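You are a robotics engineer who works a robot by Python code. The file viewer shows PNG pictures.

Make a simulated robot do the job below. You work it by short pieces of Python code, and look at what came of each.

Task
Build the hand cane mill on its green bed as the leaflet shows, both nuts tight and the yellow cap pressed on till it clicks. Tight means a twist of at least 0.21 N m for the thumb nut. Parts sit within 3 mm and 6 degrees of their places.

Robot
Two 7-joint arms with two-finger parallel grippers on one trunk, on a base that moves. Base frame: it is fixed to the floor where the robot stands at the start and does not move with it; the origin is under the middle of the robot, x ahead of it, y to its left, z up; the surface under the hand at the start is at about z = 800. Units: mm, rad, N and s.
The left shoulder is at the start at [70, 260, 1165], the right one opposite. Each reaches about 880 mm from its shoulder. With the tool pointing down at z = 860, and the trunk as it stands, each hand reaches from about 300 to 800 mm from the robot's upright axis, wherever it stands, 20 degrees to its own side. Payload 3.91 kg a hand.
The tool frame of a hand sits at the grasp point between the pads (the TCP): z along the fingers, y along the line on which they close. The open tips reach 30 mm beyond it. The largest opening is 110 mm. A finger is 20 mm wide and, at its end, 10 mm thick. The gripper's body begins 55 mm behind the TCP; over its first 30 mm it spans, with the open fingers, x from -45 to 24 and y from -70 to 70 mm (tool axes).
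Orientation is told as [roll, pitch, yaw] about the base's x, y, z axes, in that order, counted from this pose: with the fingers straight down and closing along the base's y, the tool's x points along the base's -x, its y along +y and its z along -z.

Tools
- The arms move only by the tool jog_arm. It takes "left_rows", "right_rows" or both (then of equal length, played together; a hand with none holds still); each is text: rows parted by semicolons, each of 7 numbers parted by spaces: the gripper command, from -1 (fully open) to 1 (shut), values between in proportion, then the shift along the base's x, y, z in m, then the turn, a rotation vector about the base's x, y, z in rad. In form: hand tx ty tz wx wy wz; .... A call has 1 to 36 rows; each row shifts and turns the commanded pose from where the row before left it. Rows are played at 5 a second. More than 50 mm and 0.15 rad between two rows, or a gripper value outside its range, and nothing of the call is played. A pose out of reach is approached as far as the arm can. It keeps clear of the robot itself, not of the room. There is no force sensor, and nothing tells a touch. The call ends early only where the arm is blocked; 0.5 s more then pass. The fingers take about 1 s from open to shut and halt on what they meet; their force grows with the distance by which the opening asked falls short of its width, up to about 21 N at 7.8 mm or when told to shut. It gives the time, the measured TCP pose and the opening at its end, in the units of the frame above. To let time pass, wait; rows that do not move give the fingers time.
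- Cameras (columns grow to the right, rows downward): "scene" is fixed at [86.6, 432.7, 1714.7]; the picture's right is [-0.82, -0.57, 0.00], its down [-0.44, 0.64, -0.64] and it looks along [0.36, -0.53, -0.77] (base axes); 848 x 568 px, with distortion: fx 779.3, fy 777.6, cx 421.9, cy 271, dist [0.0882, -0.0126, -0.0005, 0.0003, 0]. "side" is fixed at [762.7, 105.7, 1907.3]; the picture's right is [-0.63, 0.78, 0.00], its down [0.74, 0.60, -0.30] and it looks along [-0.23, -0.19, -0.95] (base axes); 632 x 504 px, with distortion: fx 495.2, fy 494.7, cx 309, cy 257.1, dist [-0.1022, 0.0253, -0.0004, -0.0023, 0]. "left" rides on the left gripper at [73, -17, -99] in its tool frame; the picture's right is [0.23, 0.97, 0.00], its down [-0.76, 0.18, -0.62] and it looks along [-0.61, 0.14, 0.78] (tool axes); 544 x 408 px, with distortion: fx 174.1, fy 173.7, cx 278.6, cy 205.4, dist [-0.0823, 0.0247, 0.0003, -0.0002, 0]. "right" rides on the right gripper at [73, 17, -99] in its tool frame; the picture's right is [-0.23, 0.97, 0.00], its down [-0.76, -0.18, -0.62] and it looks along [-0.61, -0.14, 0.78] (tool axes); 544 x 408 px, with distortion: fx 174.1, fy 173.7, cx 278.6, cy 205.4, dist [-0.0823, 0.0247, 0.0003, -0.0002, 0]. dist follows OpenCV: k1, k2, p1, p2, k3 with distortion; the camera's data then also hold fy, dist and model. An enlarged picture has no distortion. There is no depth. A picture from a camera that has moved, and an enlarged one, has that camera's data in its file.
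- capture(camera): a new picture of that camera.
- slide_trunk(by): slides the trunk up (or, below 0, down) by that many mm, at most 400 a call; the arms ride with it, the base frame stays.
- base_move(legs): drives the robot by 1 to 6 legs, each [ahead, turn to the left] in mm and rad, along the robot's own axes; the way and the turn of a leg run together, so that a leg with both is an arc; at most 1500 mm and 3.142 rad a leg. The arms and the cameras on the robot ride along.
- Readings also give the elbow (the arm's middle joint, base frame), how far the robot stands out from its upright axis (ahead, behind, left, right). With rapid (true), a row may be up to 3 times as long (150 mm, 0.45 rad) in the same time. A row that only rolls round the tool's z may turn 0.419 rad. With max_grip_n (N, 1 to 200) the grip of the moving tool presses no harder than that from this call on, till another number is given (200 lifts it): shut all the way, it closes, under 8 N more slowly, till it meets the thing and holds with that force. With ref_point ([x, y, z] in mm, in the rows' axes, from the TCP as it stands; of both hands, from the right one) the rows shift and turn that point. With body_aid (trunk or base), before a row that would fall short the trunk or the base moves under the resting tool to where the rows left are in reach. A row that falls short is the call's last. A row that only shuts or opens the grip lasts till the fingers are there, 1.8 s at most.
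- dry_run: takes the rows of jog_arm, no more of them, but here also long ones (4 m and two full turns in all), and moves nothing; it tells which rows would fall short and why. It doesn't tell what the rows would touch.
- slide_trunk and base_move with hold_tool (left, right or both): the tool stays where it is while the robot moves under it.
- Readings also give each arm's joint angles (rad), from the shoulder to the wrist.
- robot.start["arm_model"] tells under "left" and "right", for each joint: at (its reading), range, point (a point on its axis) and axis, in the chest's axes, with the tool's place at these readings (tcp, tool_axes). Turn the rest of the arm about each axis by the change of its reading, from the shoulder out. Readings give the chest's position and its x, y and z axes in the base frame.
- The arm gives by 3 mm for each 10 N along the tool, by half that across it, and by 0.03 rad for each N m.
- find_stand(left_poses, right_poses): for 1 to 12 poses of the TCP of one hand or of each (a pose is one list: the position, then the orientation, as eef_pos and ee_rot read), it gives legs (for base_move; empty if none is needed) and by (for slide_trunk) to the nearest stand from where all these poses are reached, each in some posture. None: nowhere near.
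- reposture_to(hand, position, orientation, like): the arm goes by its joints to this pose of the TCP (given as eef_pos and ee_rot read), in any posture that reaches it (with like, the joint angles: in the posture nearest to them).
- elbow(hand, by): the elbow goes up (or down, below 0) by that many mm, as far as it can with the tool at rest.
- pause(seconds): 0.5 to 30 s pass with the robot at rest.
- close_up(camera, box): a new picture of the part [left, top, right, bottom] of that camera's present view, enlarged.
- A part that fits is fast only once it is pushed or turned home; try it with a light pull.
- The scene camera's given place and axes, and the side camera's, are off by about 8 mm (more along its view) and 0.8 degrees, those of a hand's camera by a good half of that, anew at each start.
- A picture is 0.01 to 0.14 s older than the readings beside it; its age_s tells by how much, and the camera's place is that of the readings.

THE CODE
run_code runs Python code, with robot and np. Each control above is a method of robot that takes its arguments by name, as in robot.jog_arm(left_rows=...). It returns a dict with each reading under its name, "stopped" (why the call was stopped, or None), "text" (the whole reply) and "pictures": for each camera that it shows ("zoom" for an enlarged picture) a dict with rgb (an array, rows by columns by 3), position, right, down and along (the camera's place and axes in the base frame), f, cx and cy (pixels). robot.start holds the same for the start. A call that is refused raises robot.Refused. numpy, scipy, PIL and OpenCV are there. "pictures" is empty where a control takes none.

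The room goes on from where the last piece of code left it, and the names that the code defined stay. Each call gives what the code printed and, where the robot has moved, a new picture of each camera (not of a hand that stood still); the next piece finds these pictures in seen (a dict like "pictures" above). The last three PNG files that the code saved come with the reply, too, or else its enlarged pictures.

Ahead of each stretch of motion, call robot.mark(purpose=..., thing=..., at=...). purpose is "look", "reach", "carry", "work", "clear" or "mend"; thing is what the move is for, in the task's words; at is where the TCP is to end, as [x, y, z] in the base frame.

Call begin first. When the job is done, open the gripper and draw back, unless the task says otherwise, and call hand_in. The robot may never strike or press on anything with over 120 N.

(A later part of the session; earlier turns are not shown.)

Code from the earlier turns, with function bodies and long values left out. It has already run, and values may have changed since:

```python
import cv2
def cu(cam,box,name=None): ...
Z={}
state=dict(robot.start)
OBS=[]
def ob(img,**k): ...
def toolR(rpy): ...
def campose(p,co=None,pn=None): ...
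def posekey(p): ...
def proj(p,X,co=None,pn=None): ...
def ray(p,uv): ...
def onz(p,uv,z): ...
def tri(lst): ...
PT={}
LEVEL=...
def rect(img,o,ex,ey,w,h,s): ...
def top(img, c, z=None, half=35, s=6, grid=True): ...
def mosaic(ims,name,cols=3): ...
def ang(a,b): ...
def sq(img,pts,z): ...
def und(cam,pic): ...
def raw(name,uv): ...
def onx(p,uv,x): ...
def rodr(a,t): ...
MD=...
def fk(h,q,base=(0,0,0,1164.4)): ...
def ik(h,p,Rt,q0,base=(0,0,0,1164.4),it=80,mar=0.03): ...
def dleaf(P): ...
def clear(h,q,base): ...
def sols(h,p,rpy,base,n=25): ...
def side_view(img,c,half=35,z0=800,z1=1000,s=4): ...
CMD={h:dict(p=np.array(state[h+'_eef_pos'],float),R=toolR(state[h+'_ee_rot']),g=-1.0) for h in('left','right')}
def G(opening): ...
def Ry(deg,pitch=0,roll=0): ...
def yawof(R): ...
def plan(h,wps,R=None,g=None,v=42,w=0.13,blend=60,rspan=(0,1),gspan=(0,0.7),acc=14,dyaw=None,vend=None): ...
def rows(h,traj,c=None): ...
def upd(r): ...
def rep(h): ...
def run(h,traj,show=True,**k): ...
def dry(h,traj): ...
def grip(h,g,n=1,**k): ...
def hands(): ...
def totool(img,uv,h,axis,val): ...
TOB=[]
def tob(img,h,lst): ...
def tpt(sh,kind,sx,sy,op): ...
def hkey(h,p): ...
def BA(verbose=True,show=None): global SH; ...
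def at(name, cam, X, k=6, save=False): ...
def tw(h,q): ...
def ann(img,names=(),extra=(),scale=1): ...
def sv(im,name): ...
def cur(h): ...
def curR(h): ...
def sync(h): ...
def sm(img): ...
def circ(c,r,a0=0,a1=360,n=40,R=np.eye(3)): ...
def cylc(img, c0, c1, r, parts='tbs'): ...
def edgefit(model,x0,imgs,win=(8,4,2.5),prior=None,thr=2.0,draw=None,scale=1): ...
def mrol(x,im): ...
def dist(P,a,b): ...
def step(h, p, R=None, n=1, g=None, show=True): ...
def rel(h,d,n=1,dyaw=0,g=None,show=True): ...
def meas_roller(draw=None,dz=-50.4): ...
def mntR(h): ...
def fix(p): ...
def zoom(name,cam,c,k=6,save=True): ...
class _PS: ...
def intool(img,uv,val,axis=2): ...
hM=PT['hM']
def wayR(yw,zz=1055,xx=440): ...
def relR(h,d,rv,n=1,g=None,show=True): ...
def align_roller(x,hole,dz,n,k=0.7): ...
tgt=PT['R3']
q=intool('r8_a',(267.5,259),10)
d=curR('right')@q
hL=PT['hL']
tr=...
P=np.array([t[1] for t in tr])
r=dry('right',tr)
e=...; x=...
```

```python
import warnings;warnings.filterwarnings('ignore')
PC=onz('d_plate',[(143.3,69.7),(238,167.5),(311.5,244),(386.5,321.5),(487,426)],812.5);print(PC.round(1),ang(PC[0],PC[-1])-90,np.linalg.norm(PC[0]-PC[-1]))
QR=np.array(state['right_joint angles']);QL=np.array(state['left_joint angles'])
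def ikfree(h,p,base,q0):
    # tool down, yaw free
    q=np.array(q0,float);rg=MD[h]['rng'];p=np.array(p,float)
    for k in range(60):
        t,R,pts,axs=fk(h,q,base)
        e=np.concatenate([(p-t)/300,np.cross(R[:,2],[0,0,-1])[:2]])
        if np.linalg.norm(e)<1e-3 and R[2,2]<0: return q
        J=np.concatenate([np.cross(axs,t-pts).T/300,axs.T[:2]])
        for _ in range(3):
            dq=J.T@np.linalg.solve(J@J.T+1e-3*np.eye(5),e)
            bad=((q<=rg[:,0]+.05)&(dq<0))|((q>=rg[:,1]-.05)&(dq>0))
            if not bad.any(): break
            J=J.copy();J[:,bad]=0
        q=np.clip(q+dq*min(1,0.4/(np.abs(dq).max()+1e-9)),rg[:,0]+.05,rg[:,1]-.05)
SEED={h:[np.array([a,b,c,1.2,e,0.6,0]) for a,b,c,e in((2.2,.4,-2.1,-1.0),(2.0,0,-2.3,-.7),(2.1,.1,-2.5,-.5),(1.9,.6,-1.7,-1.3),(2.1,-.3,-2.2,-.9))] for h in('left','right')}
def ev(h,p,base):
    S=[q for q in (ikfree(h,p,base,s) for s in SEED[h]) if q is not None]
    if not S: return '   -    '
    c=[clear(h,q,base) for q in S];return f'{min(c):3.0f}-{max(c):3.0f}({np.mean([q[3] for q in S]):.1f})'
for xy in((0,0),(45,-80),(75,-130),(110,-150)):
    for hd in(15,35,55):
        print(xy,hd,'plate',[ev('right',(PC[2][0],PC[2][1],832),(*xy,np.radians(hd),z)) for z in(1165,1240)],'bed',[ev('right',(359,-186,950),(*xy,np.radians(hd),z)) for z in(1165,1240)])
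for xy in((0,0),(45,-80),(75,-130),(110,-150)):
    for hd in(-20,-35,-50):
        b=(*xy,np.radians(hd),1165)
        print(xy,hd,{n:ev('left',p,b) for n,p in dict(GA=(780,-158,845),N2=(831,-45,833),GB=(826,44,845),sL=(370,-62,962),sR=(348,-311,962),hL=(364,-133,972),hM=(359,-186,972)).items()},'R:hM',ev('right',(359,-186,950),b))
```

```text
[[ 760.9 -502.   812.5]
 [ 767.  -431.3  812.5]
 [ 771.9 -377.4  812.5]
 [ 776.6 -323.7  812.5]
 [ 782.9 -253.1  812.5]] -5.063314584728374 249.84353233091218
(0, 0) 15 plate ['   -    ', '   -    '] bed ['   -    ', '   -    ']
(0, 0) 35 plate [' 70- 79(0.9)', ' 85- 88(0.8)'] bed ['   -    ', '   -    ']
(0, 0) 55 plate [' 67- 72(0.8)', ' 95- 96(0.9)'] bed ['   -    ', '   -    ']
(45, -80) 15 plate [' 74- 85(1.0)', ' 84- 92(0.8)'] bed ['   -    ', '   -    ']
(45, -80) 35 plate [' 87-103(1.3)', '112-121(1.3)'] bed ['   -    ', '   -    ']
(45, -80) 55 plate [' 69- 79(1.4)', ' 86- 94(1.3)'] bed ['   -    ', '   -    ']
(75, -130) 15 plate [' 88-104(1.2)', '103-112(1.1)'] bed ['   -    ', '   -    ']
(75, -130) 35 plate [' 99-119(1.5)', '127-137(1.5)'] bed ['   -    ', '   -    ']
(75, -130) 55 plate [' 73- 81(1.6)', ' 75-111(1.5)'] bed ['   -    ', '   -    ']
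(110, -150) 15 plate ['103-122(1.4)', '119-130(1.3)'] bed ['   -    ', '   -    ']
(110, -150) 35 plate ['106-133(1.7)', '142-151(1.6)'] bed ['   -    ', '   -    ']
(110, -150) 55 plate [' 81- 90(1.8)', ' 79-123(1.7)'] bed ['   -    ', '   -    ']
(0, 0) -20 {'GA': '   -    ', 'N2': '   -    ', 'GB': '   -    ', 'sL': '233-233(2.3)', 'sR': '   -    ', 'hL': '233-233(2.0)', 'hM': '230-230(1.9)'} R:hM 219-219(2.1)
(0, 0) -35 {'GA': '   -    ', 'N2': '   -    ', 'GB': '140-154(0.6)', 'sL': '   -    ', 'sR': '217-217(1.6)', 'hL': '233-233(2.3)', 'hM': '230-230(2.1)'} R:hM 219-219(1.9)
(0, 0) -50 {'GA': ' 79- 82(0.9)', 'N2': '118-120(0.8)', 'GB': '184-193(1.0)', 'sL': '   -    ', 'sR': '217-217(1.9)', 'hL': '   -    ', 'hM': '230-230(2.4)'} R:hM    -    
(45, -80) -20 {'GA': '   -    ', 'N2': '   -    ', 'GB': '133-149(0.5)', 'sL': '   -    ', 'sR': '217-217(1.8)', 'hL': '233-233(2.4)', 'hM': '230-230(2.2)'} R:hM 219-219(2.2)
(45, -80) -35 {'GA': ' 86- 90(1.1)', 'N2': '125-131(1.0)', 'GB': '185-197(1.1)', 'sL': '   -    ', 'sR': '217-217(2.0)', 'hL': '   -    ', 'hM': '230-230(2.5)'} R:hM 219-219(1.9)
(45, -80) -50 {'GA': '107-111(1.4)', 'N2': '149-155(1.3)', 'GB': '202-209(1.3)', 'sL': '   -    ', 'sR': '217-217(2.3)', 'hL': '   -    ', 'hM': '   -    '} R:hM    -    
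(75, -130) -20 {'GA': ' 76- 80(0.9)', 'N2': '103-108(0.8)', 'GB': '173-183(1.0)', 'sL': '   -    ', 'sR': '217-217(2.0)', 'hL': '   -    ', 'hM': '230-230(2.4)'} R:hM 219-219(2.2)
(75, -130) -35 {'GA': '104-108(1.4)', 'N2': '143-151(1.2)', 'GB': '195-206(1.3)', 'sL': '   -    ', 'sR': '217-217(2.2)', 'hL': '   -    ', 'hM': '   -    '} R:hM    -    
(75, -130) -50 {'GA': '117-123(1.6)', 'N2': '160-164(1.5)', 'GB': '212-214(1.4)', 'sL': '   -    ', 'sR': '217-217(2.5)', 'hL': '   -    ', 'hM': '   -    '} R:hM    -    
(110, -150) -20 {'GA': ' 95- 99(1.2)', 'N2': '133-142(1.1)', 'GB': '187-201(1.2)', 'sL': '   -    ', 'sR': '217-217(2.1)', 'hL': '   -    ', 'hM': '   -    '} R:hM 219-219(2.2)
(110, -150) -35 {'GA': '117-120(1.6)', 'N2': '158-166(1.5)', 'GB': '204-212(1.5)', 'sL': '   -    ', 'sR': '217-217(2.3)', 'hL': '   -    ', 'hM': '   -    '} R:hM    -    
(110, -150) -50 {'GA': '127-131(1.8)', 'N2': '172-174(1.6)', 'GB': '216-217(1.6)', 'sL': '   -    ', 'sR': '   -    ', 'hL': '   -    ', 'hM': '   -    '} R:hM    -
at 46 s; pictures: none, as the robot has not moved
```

```python
SEED={h:[np.array([a,b,c,d,e,f,0]) for a,b,c,d,e,f in((2.2,.4,-2.1,1.2,-1.0,.6),(2.0,0,-2.3,1.2,-.7,.6),(2.3,.4,-2.2,2.4,-.85,.2),(2.6,.8,-1.8,2.4,-1.2,.3))] for h in('left','right')}
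for xy,hd in(((0,0),-50),((20,-35),-45),((45,-80),-35),((45,-80),-42)):
    for z in (1040,1100,1165,1240,1320):
        b=(*xy,np.radians(hd),z)
        print(xy,hd,z,{n:ev('left',p,b) for n,p in dict(GA=(780,-158,845),N2=(831,-45,833),hL=(364,-133,972),hLup=(364,-133,1030),hM=(359,-186,972),hMup=(359,-186,1050),sL=(370,-62,962)).items()})
```

```text
(0, 0) -50 1040 {'GA': ' 57- 59(1.0)', 'N2': '106-106(0.9)', 'hL': '233-233(2.5)', 'hLup': '262-262(2.4)', 'hM': '230-230(2.3)', 'hMup': '269-269(2.2)', 'sL': '   -    '}
(0, 0) -50 1100 {'GA': ' 70- 73(1.0)', 'N2': '114-116(0.9)', 'hL': '   -    ', 'hLup': '262-262(2.5)', 'hM': '230-230(2.4)', 'hMup': '269-269(2.3)', 'sL': '   -    '}
(0, 0) -50 1165 {'GA': ' 81- 82(0.9)', 'N2': '118-120(0.9)', 'hL': '   -    ', 'hLup': '   -    ', 'hM': '230-230(2.4)', 'hMup': '269-269(2.4)', 'sL': '   -    '}
(0, 0) -50 1240 {'GA': ' 86- 87(0.8)', 'N2': '114-115(0.7)', 'hL': '   -    ', 'hLup': '   -    ', 'hM': '230-230(2.3)', 'hMup': '269-269(2.4)', 'sL': '   -    '}
(0, 0) -50 1320 {'GA': ' 72- 77(0.5)', 'N2': ' 85- 89(0.3)', 'hL': '233-233(2.4)', 'hLup': '   -    ', 'hM': '230-230(2.2)', 'hMup': '269-269(2.3)', 'sL': '   -    '}
(20, -35) -45 1040 {'GA': ' 64- 67(1.1)', 'N2': '114-117(1.0)', 'hL': '   -    ', 'hLup': '262-262(2.4)', 'hM': '230-230(2.4)', 'hMup': '269-269(2.2)', 'sL': '   -    '}
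(20, -35) -45 1100 {'GA': ' 77- 80(1.1)', 'N2': '122-125(1.0)', 'hL': '   -    ', 'hLup': '   -    ', 'hM': '230-230(2.4)', 'hMup': '269-269(2.3)', 'sL': '   -    '}
(20, -35) -45 1165 {'GA': ' 89- 90(1.1)', 'N2': '127-129(1.0)', 'hL': '   -    ', 'hLup': '   -    ', 'hM': '230-230(2.4)', 'hMup': '269-269(2.4)', 'sL': '   -    '}
(20, -35) -45 1240 {'GA': ' 94- 96(0.9)', 'N2': '126-127(0.8)', 'hL': '   -    ', 'hLup': '   -    ', 'hM': '230-230(2.4)', 'hMup': '269-269(2.4)', 'sL': '   -    '}
(20, -35) -45 1320 {'GA': ' 90- 91(0.7)', 'N2': '104-111(0.5)', 'hL': '233-233(2.5)', 'hLup': '   -    ', 'hM': '230-230(2.3)', 'hMup': '269-269(2.4)', 'sL': '   -    '}
(45, -80) -35 1040 {'GA': ' 64- 68(1.1)', 'N2': '111-116(1.0)', 'hL': '   -    ', 'hLup': '262-262(2.4)', 'hM': '230-230(2.4)', 'hMup': '269-269(2.2)', 'sL': '   -    '}
(45, -80) -35 1100 {'GA': ' 77- 80(1.1)', 'N2': '120-124(1.0)', 'hL': '   -    ', 'hLup': '   -    ', 'hM': '230-230(2.4)', 'hMup': '269-269(2.3)', 'sL': '   -    '}
(45, -80) -35 1165 {'GA': ' 89- 90(1.1)', 'N2': '125-129(1.0)', 'hL': '   -    ', 'hLup': '   -    ', 'hM': '230-230(2.5)', 'hMup': '269-269(2.4)', 'sL': '   -    '}
(45, -80) -35 1240 {'GA': ' 94- 96(0.9)', 'N2': '125-126(0.8)', 'hL': '   -    ', 'hLup': '   -    ', 'hM': '230-230(2.4)', 'hMup': '269-269(2.5)', 'sL': '   -    '}
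(45, -80) -35 1320 {'GA': ' 91- 92(0.7)', 'N2': ' 97-109(0.5)', 'hL': '233-233(2.5)', 'hLup': '   -    ', 'hM': '230-230(2.3)', 'hMup': '269-269(2.4)', 'sL': '   -    '}
(45, -80) -42 1040 {'GA': ' 76- 79(1.3)', 'N2': '125-129(1.2)', 'hL': '   -    ', 'hLup': '   -    ', 'hM': '   -    ', 'hMup': '269-269(2.3)', 'sL': '   -    '}
(45, -80) -42 1100 {'GA': ' 89- 92(1.3)', 'N2': '134-138(1.2)', 'hL': '   -    ', 'hLup': '   -    ', 'hM': '   -    ', 'hMup': '269-269(2.5)', 'sL': '   -    '}
(45, -80) -42 1165 {'GA': '101-102(1.3)', 'N2': '139-143(1.2)', 'hL': '   -    ', 'hLup': '   -    ', 'hM': '   -    ', 'hMup': '   -    ', 'sL': '   -    '}
(45, -80) -42 1240 {'GA': '107-109(1.2)', 'N2': '140-143(1.0)', 'hL': '   -    ', 'hLup': '   -    ', 'hM': '   -    ', 'hMup': '   -    ', 'sL': '   -    '}
(45, -80) -42 1320 {'GA': '107-111(1.0)', 'N2': '133-134(0.8)', 'hL': '   -    ', 'hLup': '   -    ', 'hM': '230-230(2.4)', 'hMup': '   -    ', 'sL': '   -    '}
at 46 s; pictures: none, as the robot has not moved
```

```python
rel('right',[-0.1,0.4,0.5],n=1,show=False)
robot.mark(purpose='clear',thing='second short roller',at=[363.6,-132.6,1075])
grip('right',G(34))
CMD['right']['p']=np.array([363.7,-132.8,962.0])
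tr=plan('right',[[363.7,-132.8,1075]],g=G(75),gspan=(0.6,1),v=40,acc=10)
r=dry('right',tr);assert 'every row' in r['text']
run('right',tr)
robot.mark(purpose='reach',thing='green top plate',at=[771.9,-377.4,832])
r=robot.slide_trunk(by=75);upd(r);print(r['text'])
at('s10','scene',PT['hM']+[0,0,110],k=5,save=True);p=at('d10','side',PT['hM']+[0,0,110],k=6,save=True)
```

```text
right t 47.7 pos [364.3, -131.3, 961.9] rpy [  0.     0.46 -95.23] open 33.9 err [ 1.5  1.  -0.2] [ 0.34  0.11 -0.03] q [2.239, 0.201, -2.208, 2.388, -0.785, 0.143, -1.021] elb [377.5, -312.6, 1383.2] chest [-0.6, -0.2, 1166.0]
7 every row is in reach
right t 50.1 pos [365.0, -131.6, 1074.1] rpy [  0.     0.34 -95.23] open 74.7 err [ 1.3  1.2 -0.9] [ 0.23  0.12 -0.03] q [2.517, 0.3, -2.108, 2.33, -0.798, 0.517, -1.059] elb [297.3, -349.0, 1455.2] chest [0.1, 0.0, 1165.2]
clock: 51.6
left_eef_pos: [567.7, 281.4, 1192.8]
left_ee_rot: [0.0, 0.002, 0.001]
left_opening: 110.0
left_joint angles: [2.255, 0.456, -2.105, 1.452, -1.464, 0.621, 2.435]
left_elbow: [353.1, 402.5, 1447.6]
right_eef_pos: [364.3, -134.2, 1148.8]
right_ee_rot: [-0.002, 0.006, -1.662]
right_opening: 74.7
right_joint angles: [2.524, 0.298, -2.114, 2.33, -0.792, 0.52, -1.059]
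right_elbow: [297.3, -346.5, 1532.2]
trunk travel left (down, up): [-750.0, 190.0]
robot x, y, heading: [-0.6, -1.9, -0.001]
stands out: [622.0, 284.0, 486.0, 426.0]
chest position: [1.1, -0.0, 1239.6]
chest axes: [[1.0, 0.0, -0.0007], [0.0, 1.0, 0.0], [0.0007, 0.0, 1.0]]
at 52 s; pictures: scene, right, left, side, s10.png, d10.png
```

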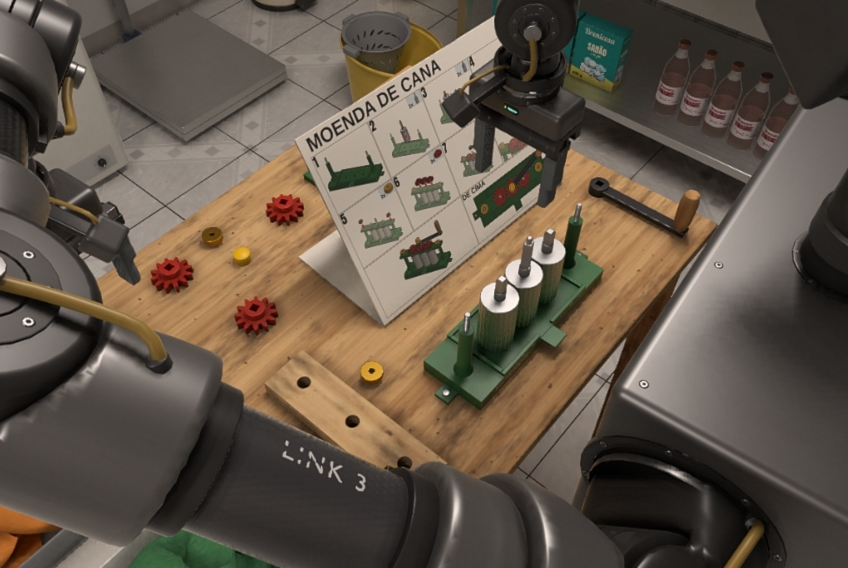

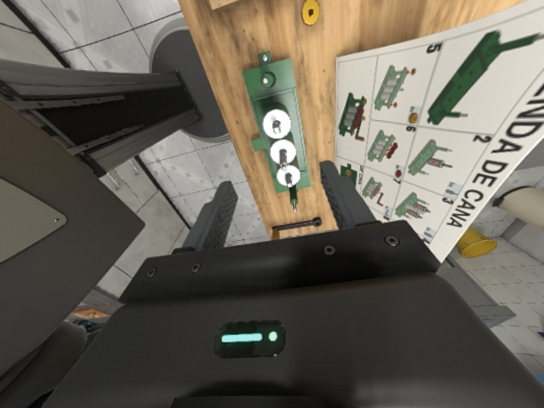

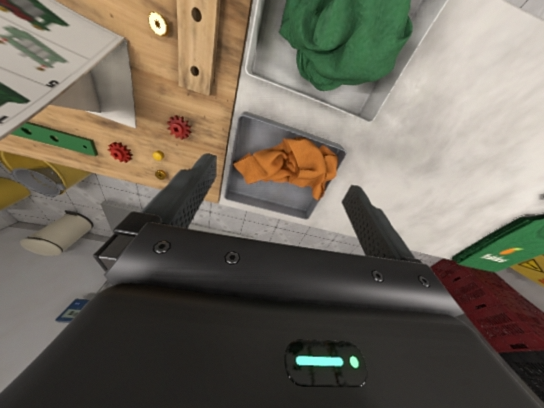

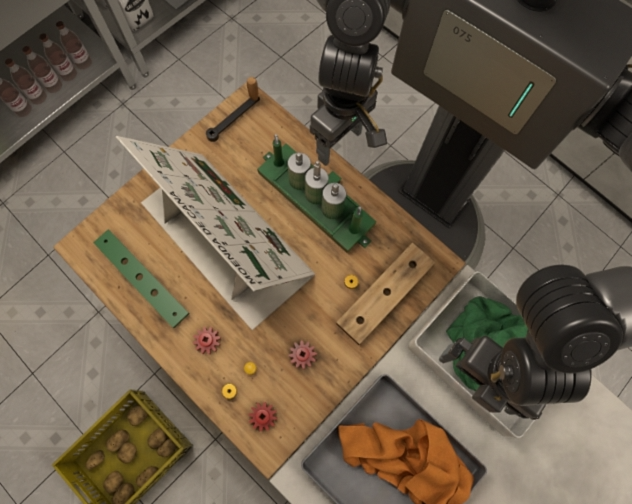

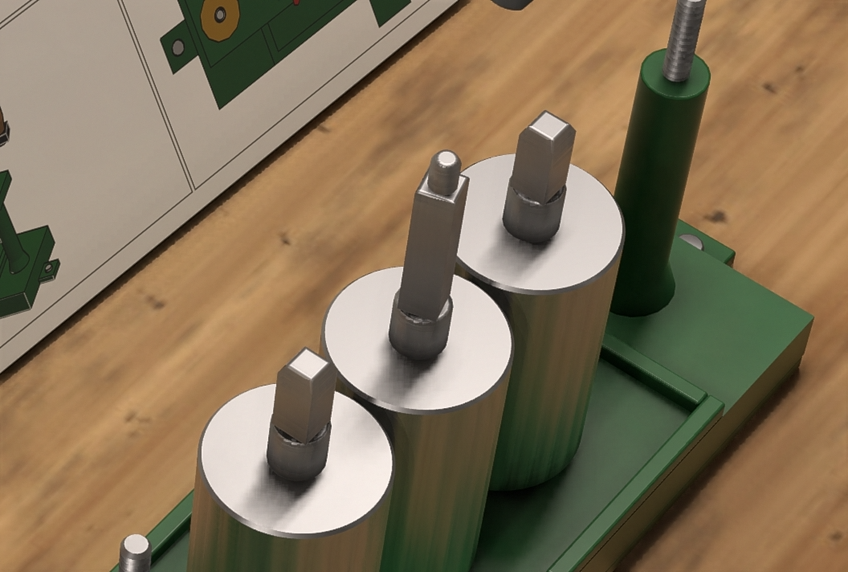

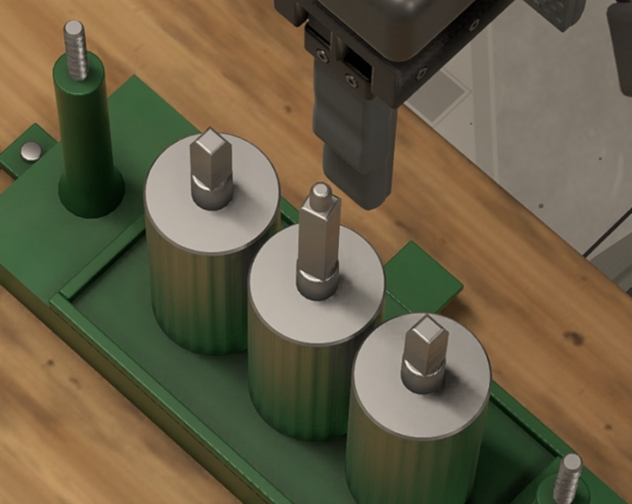

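```python
ob('r9_a',studL=(257.5,222),boltL=(274.5,52),cFL=(137,143),cBL=(438,48))
ob('s10',tL=(308.3,364),tM=(446,158.5),tR=(547.7,125.5));ob('d10',tL=(428,328),tM=(320.5,190.5),tR=(210.3,140.5))
tob('d10','right',[('r2',1,-1,(422,73)),('r1',1,-1,(476,26))])
TOB[:]=[t for t in TOB if t[0]!='d10']
tob('d10','right',[('f',-1,1,(322,56.5)),('f',1,1,(351.5,81)),('r2',1,1,(422,73)),('r1',1,1,(476,26))])
BA(verbose=False,show=['tL','tM','tR','hL','hM','hR','studL','studR'])
at('l1_a','left',(PT['GA']+PT['N2']+PT['GC'])/3,k=5);at('l1_b','left',PT['P2'],k=5);at('l1_c','left',PT['N1']+[30,30,0],k=5)
mosaic([Z[k]['rgb'] for k in('l1_a','l1_b','l1_c')],'a.png',2)
for i,ns in(('l1_a',['GA','GC','N2','CAP','lfB']),('l1_b',['P1','P2']),('l1_c',['N1'])): print(i,{n:proj(i,PT[n]).round(1) for n in ns})
```

```text
hL [ 363.6 -132.5  823.9] [0.3 0.3 1. ]
hM [ 358.9 -186.4  824. ] [0.3 0.3 1. ]
hR [ 354.1 -240.2  823.9] [0.3 0.3 1. ]
studL [370.1 -62.  947.8] [0.2 0.2 1. ]
studR [ 347.7 -311.   947.9] [0.4 0.3 1. ]
tL [ 363.5 -132.   952.8] [0.3 0.4 1.1]
tM [ 358.7 -185.9  985.3] [0.3 0.4 1.1]
tR [ 354.5 -239.8  952.8] [0.3 0.4 1.1]
res r1_d CAP [-0.6  4.1]
res r4_c studL [ 3.  -1.1]
res s8_a ('r2', 1, 1) [-84.1 -63.7]
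rms 4.769673307190807
l1_a {'GA': array([105.8, 205.9]), 'GC': array([402.3,  92.6]), 'N2': array([328.9, 308.1]), 'CAP': array([310.4, 220. ]), 'lfB': array([202.6,  80. ])}
l1_b {'P1': array([395.4, 245.3]), 'P2': array([247.7, 205.3])}
l1_c {'N1': array([180.8,  78.8])}
at 52 s; pictures: a.png
```

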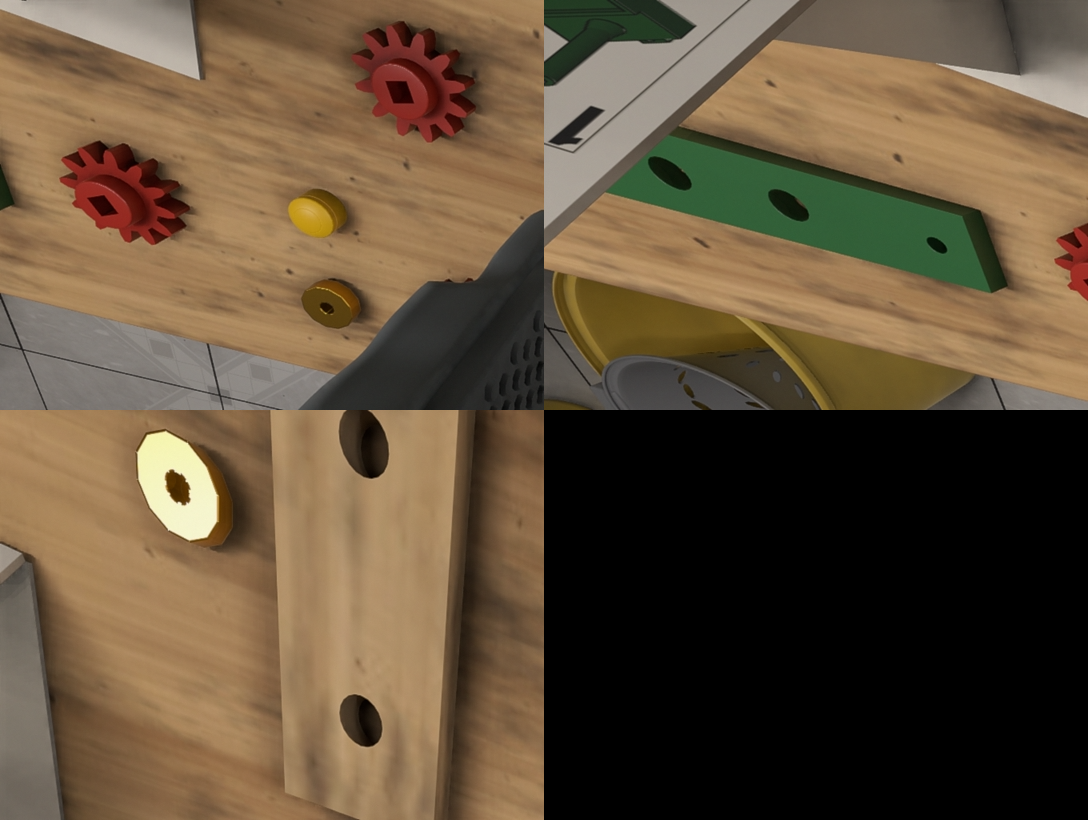

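```python
tob('s8_a','right',[('r1',1,-1,(437,246.5)),('r2',1,-1,(530,318))])
ob('l1_a',GA=(102.7,205.5),GC=(400,92),N2=(326.5,308.5),lfB=(200.5,79.5));ob('l1_b',P1=(936.7-544,245.3),P2=(788.7-544,205.3),P3=(669.5-544,173.3));ob('l1_c',N1=(177.7,487.7-410))
OBS[:]=[o for o in OBS if o[:2]!=('r1_d','CAP')]
LEVEL.append(['P1','P2','P3','P4','P5'])
BA(verbose=False,show=['P1','P2','P3','N1','N2','GA','GB','GC','CAP','sp1'])
def basepose():
    x,y,a=state['robot x, y, heading'];c=state['chest position'];return (c[0],c[1],a,c[2])
def drive(legs):
    r=robot.base_move(legs=legs);upd(r);print(r['text'])
    for h in('left','right'): sync(h)
    if r['stopped']: raise RuntimeError(r['stopped'])
a=np.arctan2(-78,45.6)
drive([[0,float(a)],[90.4,0],[0,float(np.radians(35)-a)]])
```

```text
CAP [765.6 -42.5 820.5] [0.5 0.4 1.1]
GA [ 781.1 -157.9  826.2] [0.5 0.5 1.1]
GB [826.3  44.  826.3] [0.5 0.4 1.1]
GC [671.1  26.9 826.2] [0.4 0.3 1.1]
N1 [473.    9.1 816.3] [0.3 0.3 1.1]
N2 [831.5 -45.8 816.6] [0.5 0.5 1.1]
P1 [ 782.9 -253.5  812.3] [0.5 0.6 1.2]
P2 [ 776.5 -324.1  812.3] [0.6 0.6 1.2]
P3 [ 771.7 -377.9  812.3] [0.6 0.7 1.2]
sp1 [818.8 -75.5 800.7] [0.5 0.5 1.1]
res r4_c studL [ 2.9 -1.1]
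rms 0.5952134082550045
clock: 58.6
left_eef_pos: [567.2, -280.2, 1193.1]
left_ee_rot: [0.0, 0.0, -0.92]
left_opening: 110.0
left_joint angles: [2.255, 0.454, -2.103, 1.452, -1.466, 0.621, 2.435]
left_elbow: [534.1, -38.1, 1447.1]
right_eef_pos: [115.2, -370.3, 1149.1]
right_ee_rot: [0.001, 0.007, -2.58]
right_opening: 74.7
right_joint angles: [2.525, 0.3, -2.112, 2.328, -0.792, 0.524, -1.061]
right_elbow: [-96.6, -448.4, 1530.3]
trunk travel left (down, up): [-748.0, 192.0]
robot x, y, heading: [-1.2, -4.0, -0.921]
stands out: [621.0, 284.0, 485.0, 426.0]
chest position: [-0.3, -0.2, 1238.7]
chest axes: [[0.6063, -0.7952, -0.0002], [0.7952, 0.6063, -0.0001], [0.0002, -0.0001, 1.0]]
stopped in leg 1: the robot was blocked (the scanner: something stands in the base's way); the commanded pose is now the measured one
Traceback (most recent call last):
  File "code50", line 14, in <module>
    drive([[0,float(a)],[90.4,0],[0,float(np.radians(35)-a)]])
    ~~~~~^^^^^^^^^^^^^^^^^^^^^^^^^^^^^^^^^^^^^^^^^^^^^^^^^^^^^
  File "code50", line 12, in drive
    if r['stopped']: raise RuntimeError(r['stopped'])
                     ^^^^^^^^^^^^^^^^^^^^^^^^^^^^^^^^
RuntimeError: stopped in leg 1: the robot was blocked (the scanner: something stands in the base's way); the commanded pose is now the measured one
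at 59 s; pictures: scene, right, left, side
```

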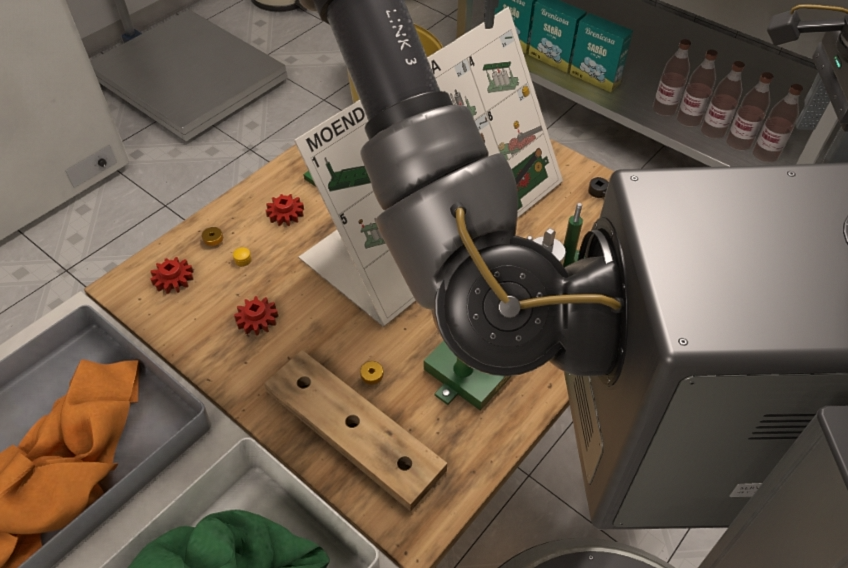

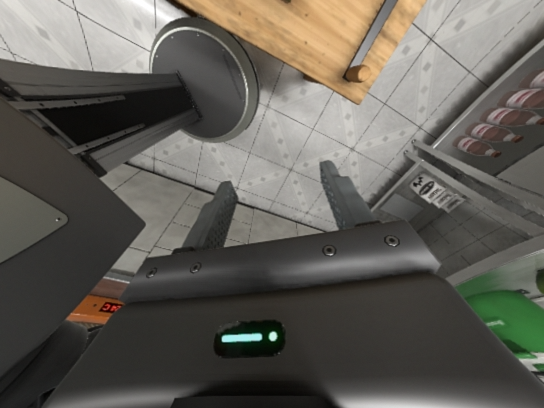

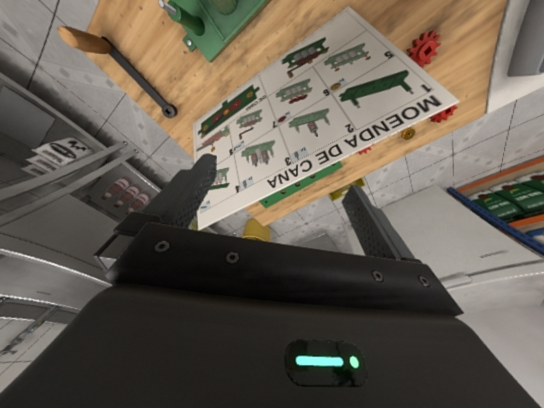

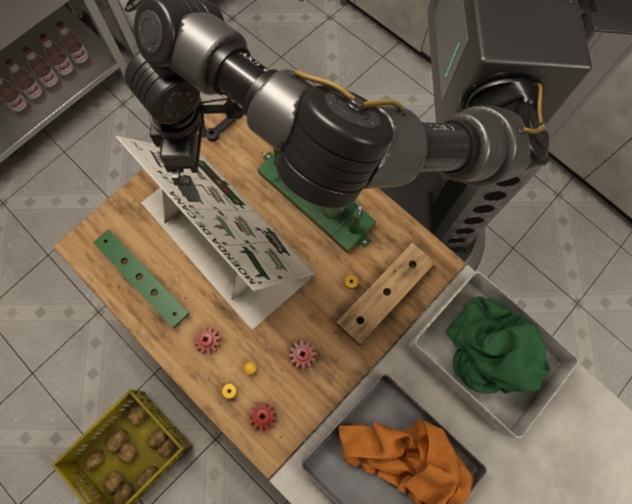

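```python
zoom('r11_base','right',[225,80],k=2.4);zoom('s11_base','scene',[520,500],k=3);p=zoom('d11_base','side',[470,220],k=3)
```

```text
at 59 s; pictures: r11_base.png, s11_base.png, d11_base.png
```

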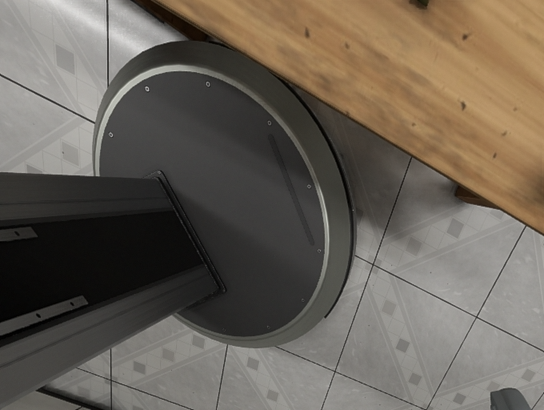

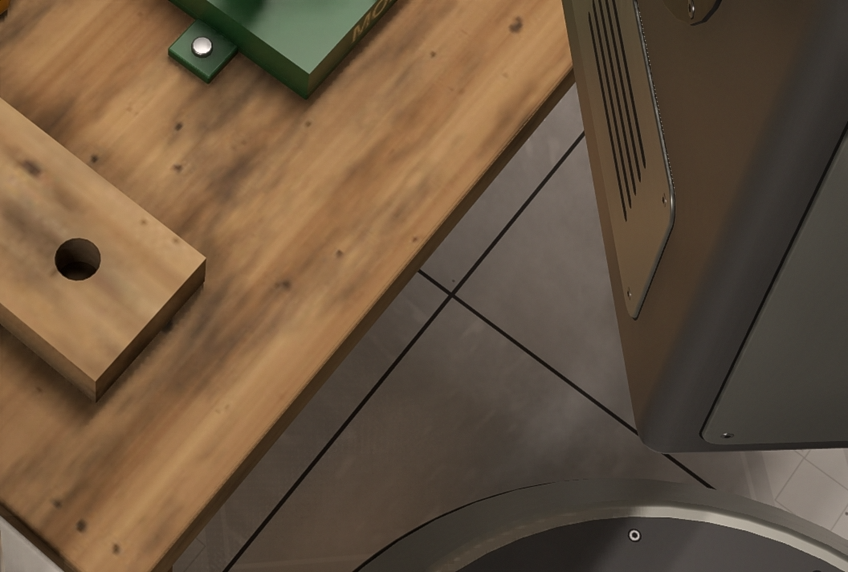

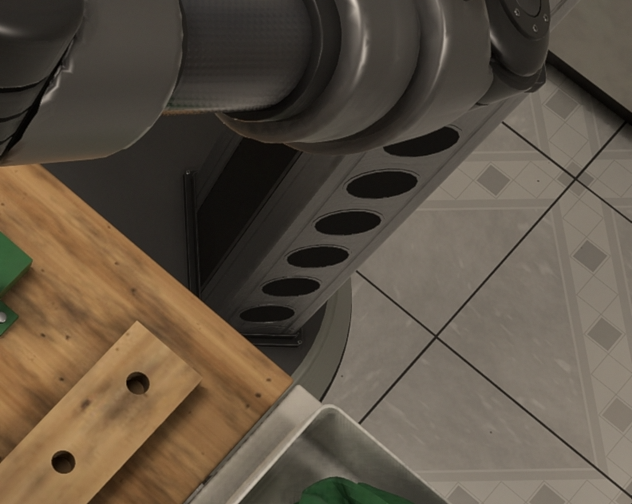

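```python
p=zoom('r11_leg','right',[190,18],k=6)
print('right leg',onz('r11_base',[(455,196),(470,204),(503,208)],0).round())
print('cabinet',onz('d11_base',[(550,52),(632,115)],0).round())
for z in (0,40,100,176): 
    P=onz('r11_base',[(356,230),(340,140),(290,78),(225,46),(185,40),(130,62),(97,115),(93,170),(330,315)],z);print(z,np.hypot(P[:,0],P[:,1]).round(),np.degrees(np.arctan2(P[:,1],P[:,0])).round())
g=Z['r11_leg']['rgb'].astype(float);sv(cv2.resize((255*(g/255)**0.55).astype(np.uint8),None,fx=2,fy=2),'a.png')
```

```text
right leg [[ 221. -486.    0.]
 [ 218. -530.    0.]
 [ 239. -616.    0.]]
cabinet [[-771.  268.    0.]
 [-756.  418.   -0.]]
0 [272. 289. 295. 307. 324. 351. 378. 393. 300.] [ -76.  -38.   -9.   18.   33.   56.   78.   95. -125.]
40 [276. 292. 293. 300. 313. 335. 357. 369. 296.] [ -76.  -39.  -11.   15.   30.   54.   76.   94. -122.]
100 [281. 296. 292. 290. 298. 310. 325. 333. 291.] [ -75.  -41.  -14.   12.   27.   50.   74.   93. -119.]
176 [288. 301. 291. 279. 280. 281. 285. 288. 287.] [ -73.  -43.  -18.    6.   21.   46.   70.   90. -115.]
at 59 s; pictures: r11_leg.png, a.png
```

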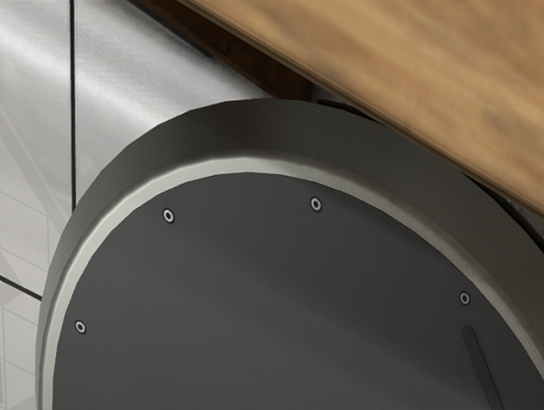

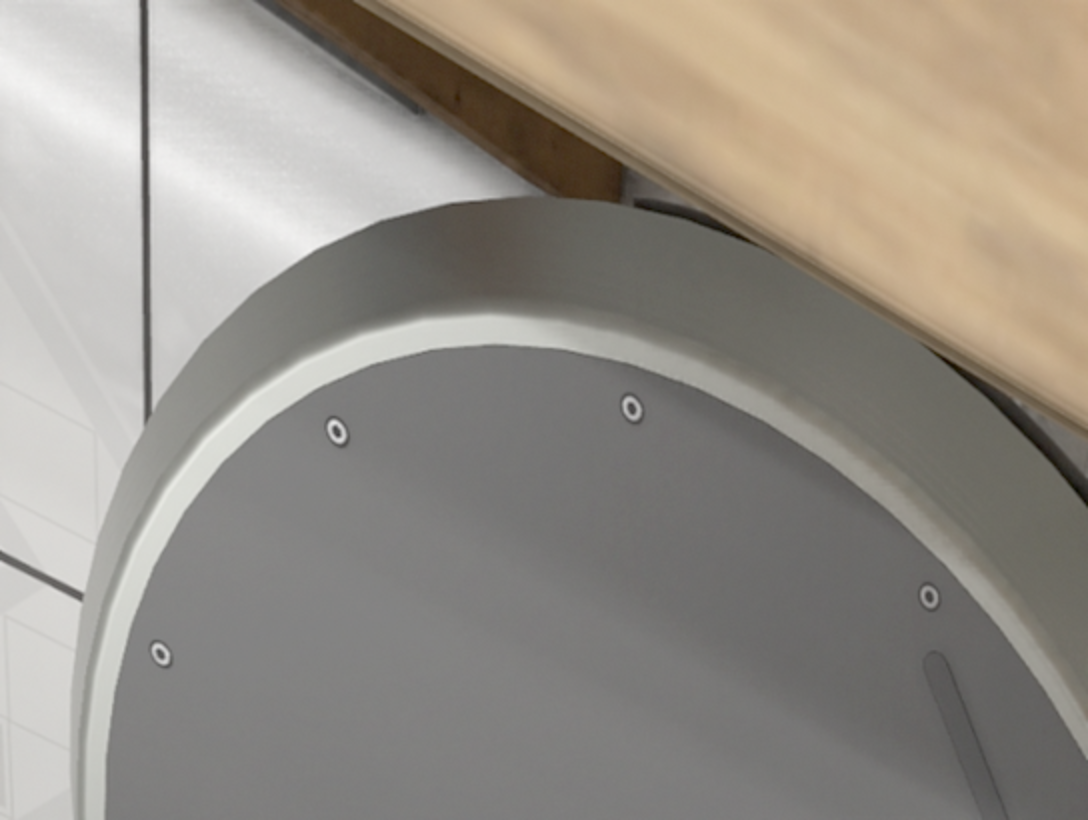

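```python
print(onz('r11_leg',[(311,83),(310,100)],0).round())
for z in (0,200,400,600): print(z,onz('r11_leg',[(278,97),(210,55),(145,3)],z).round())
for z in (30,60,90):
    P=onz('r11_leg',[(318,100),(345,104),(480,180),(540,235)],z);P2=onz('r11_base',[(356,230),(345,285),(330,315)],z);P=np.r_[P,P2]-[-1.2,-4,0];print(z,np.hypot(P[:,0],P[:,1]).round(),np.degrees(np.arctan2(P[:,1],P[:,0])).round())
```

```text
[[296. 133.   0.]
 [286. 133.   0.]]
0 [[278. 160.   0.]
 [284. 217.   0.]
 [297. 269.   0.]]
200 [[264.  79. 200.]
 [269. 127. 200.]
 [279. 170. 200.]]
400 [[249.  -2. 400.]
 [253.  37. 400.]
 [262.  72. 400.]]
600 [[235. -83. 600.]
 [238. -54. 600.]
 [245. -27. 600.]]
30 [311. 308. 286. 279. 271. 276. 293.] [  23.   18.   -4.  -16.  -75. -104. -123.]
60 [304. 302. 284. 279. 274. 276. 290.] [  21.   17.   -6.  -18.  -75. -103. -121.]
90 [298. 297. 283. 279. 277. 277. 288.] [  19.   15.   -7.  -19.  -74. -101. -120.]
at 59 s; pictures: none, as the robot has not moved
```

```python
robot.mark(purpose='mend',thing='stand for the green top plate',at=[771.9,-377.4,832])
drive([[-70,0],[0,float(np.radians(-64)+0.921)],[168,0]])
robot.mark(purpose='reach',thing='green top plate',at=[771.9,-377.4,832])
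drive([[0,float(np.radians(35)-state['robot x, y, heading'][2])]])
```

```text
clock: 63.1
left_eef_pos: [475.8, -367.2, 1192.7]
left_ee_rot: [0.001, 0.0, -1.117]
left_opening: 110.0
left_joint angles: [2.253, 0.454, -2.101, 1.45, -1.466, 0.621, 2.435]
left_elbow: [491.1, -123.6, 1448.2]
right_eef_pos: [16.5, -366.4, 1149.5]
right_ee_rot: [0.002, 0.007, -2.78]
right_opening: 74.7
right_joint angles: [2.525, 0.298, -2.11, 2.328, -0.792, 0.524, -1.061]
right_elbow: [-207.6, -400.5, 1529.3]
trunk travel left (down, up): [-748.0, 192.0]
robot x, y, heading: [-27.2, 22.8, -1.12]
stands out: [621.0, 284.0, 485.0, 426.0]
chest position: [-24.5, 19.2, 1237.8]
chest axes: [[0.4368, -0.8995, -0.0001], [0.8995, 0.4368, 0.0], [0.0001, -0.0001, 1.0]]
stopped in leg 3: the robot was blocked (the scanner: something stands in the base's way); the commanded pose is now the measured one
Traceback (most recent call last):
  File "code54", line 3, in <module>
    drive([[-70,0],[0,float(np.radians(-64)+0.921)],[168,0]])
    ~~~~~^^^^^^^^^^^^^^^^^^^^^^^^^^^^^^^^^^^^^^^^^^^^^^^^^^^^
  File "code50", line 12, in drive
    if r['stopped']: raise RuntimeError(r['stopped'])
                     ^^^^^^^^^^^^^^^^^^^^^^^^^^^^^^^^
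RuntimeError: stopped in leg 3: the robot was blocked (the scanner: something stands in the base's way); the commanded pose is now the measured one
at 63 s; pictures: scene, right, left, side
```

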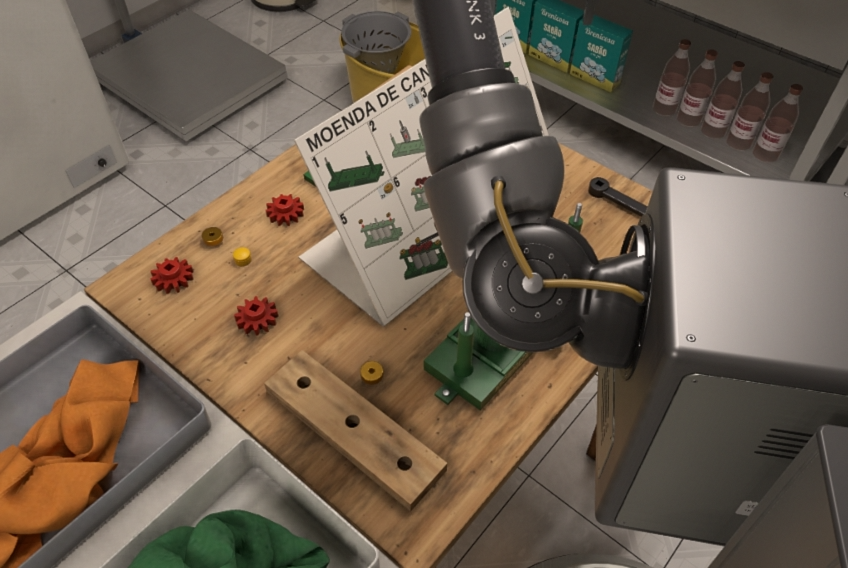

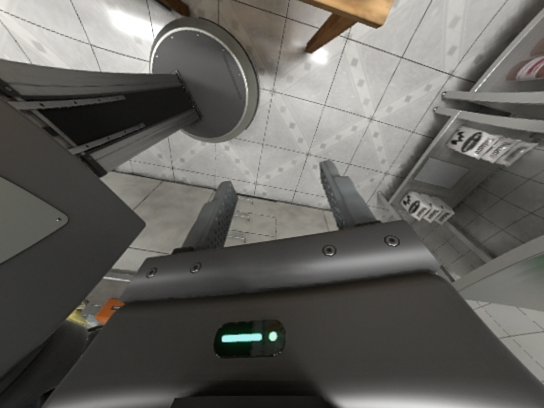

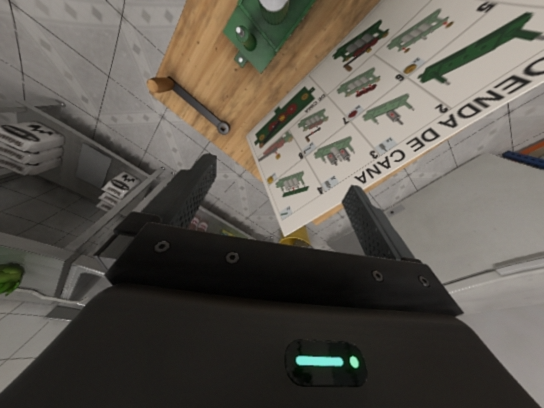

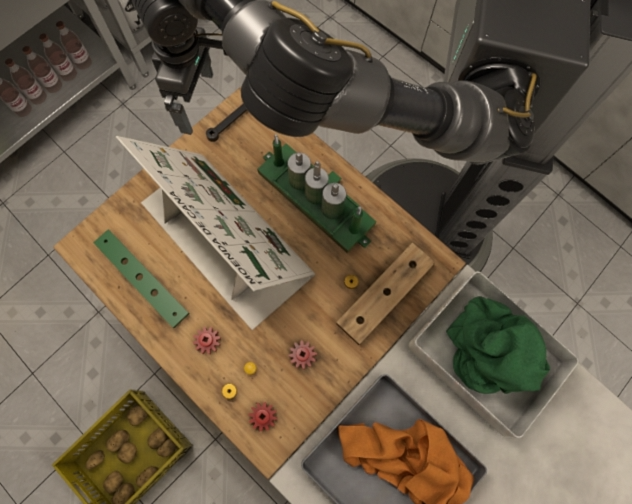

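```python
zoom('r12_base','right',[255,70],k=2,save=False);zoom('r12_leg','right',[180,20],k=5,save=False);zoom('r12_leg2','right',[335,30],k=5,save=False);zoom('r12_back','right',[200,170],k=2.5,save=False)
br=lambda im:(255*(im/255.)**0.6).astype(np.uint8)
mosaic([br(Z[k]['rgb']) for k in('r12_base','r12_leg','r12_leg2','r12_back')],'a.png',2)
print(robot.find_stand(right_poses=[[771.9,-377.4,832,0,0,-1.66]])['text'])
```

```text
legs: [[0.0, 0.321], [237.2, 0.0], [0.0, 1.25]]
by: 0.0
at 63 s; pictures: scene, side, a.png
```

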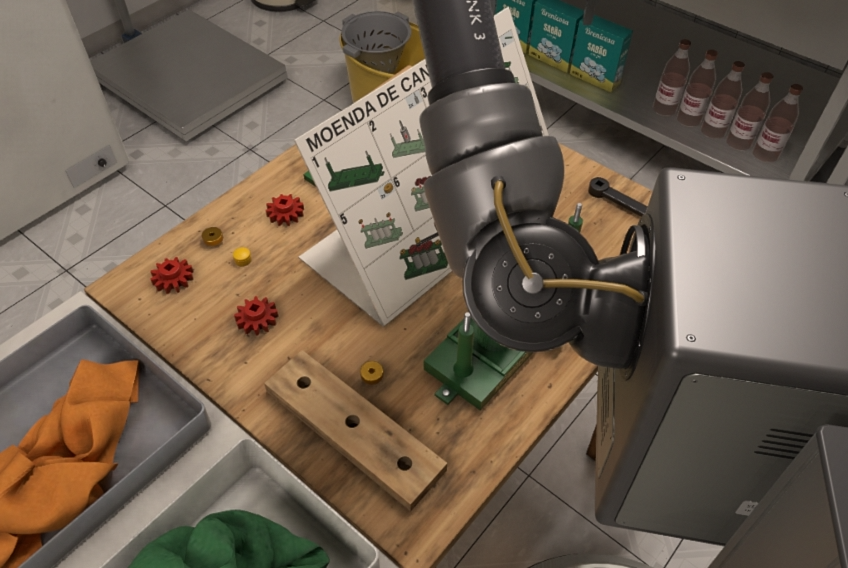

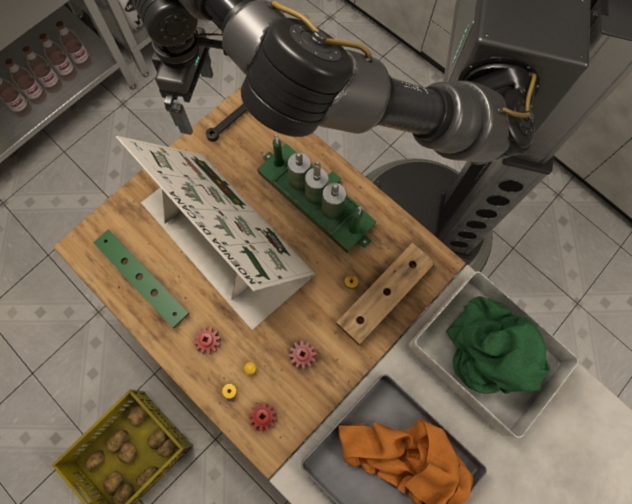

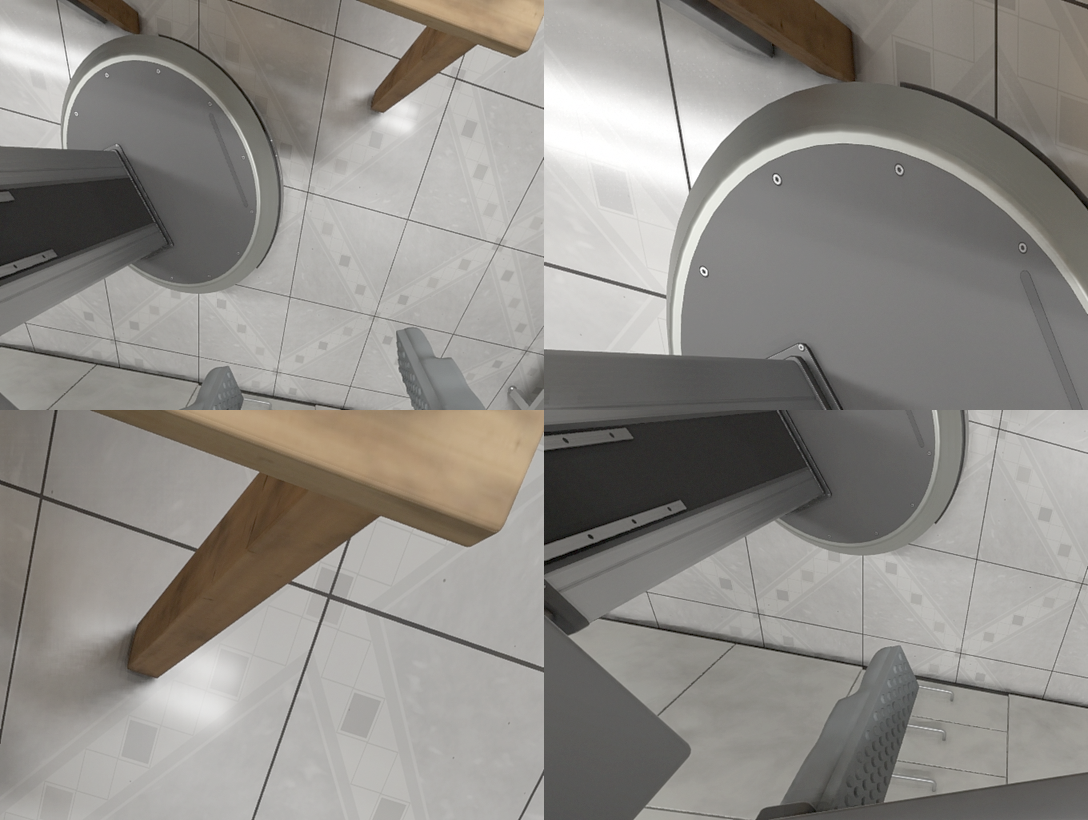

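```python
print('left leg',onz('r12_leg',[(276,73),(311,82),(307,28)],0).round(),'counter',onz('r12_leg',[(230,55)],0).round())
print('right leg',onz('r12_leg2',[(127,667-410),(156,678-410),(134,628-410)],0).round())
c=np.array(state['chest position'])*[1,1,0]
for z in (30,60,100,140,176):
    P=onz('r12_base',[(160,35),(230,78),(272,140),(282,190),(258,266),(125,34),(80,57),(61,120),(195,293)],z)-c;print(z,np.hypot(P[:,0],P[:,1]).round(),(np.degrees(np.arctan2(P[:,1],P[:,0]))+64.2).round())
for z in (150,176,200):
    P=onz('r12_base',[(107,75),(158.5,71),(210,103.5),(243,157),(251,212),(76,114)],z)-c;print('screws',z,np.hypot(P[:,0],P[:,1]).round(),(np.degrees(np.arctan2(P[:,1],P[:,0]))+64.2).round())
```

```text
left leg [[280. 168.   0.]
 [278. 133.   0.]
 [317. 129.   0.]] counter [[286. 214.   0.]]
right leg [[ 224. -486.    0.]
 [ 219. -523.    0.]
 [ 257. -487.    0.]]
30 [309. 279. 275. 274. 291. 325. 353. 367. 336.] [ 74.  39.   5. -20. -71.  89. 112. 138. 240.]
60 [302. 279. 278. 277. 289. 315. 340. 350. 324.] [ 72.  37.   4. -20. -70.  88. 111. 137. 241.]
100 [295. 279. 281. 280. 286. 304. 322. 327. 309.] [ 69.  35.   4. -20. -67.  85. 109. 136. 244.]
140 [288. 279. 285. 284. 283. 293. 305. 305. 294.] [  67.   33.    3.  -19.  -65.   82.  106.  134. -114.]
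176 [282. 280. 288. 288. 281. 283. 290. 285. 282.] [  64.   32.    3.  -19.  -63.   80.  104.  133. -111.]
screws 150 [249. 228. 209. 198. 200. 268.] [100.  70.  37.   2. -35. 127.]
screws 176 [241. 225. 211. 203. 204. 255.] [ 97.  67.  35.   2. -34. 126.]
screws 200 [233. 222. 213. 207. 207. 243.] [ 95.  65.  34.   1. -33. 124.]
at 63 s; pictures: none, as the robot has not moved
```

```python
robot.mark(purpose='mend',thing='stand for the green top plate',at=[771.9,-377.4,832])
drive([[-100,0],[0,float(np.radians(-78)+1.12)],[218,0],[66,float(np.radians(116))]])
```

```text
clock: 71.5
left_eef_pos: [320.1, 433.1, 1192.3]
left_ee_rot: [0.001, 0.001, 0.631]
left_opening: 110.0
left_joint angles: [2.251, 0.454, -2.1, 1.449, -1.468, 0.62, 2.433]
left_elbow: [75.6, 401.9, 1446.9]
right_eef_pos: [400.8, -21.3, 1148.0]
right_ee_rot: [0.003, 0.007, -1.031]
right_opening: 74.7
right_joint angles: [2.524, 0.3, -2.108, 2.33, -0.794, 0.522, -1.059]
right_elbow: [473.8, -234.9, 1529.1]
trunk travel left (down, up): [-748.0, 192.0]
robot x, y, heading: [30.7, -130.7, 0.629]
stands out: [622.0, 284.0, 485.0, 426.0]
chest position: [30.0, -129.5, 1237.4]
chest axes: [[0.807, 0.5906, -0.0004], [-0.5906, 0.807, -0.0001], [0.0003, 0.0004, 1.0]]
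at 72 s; pictures: scene, right, left, side
```

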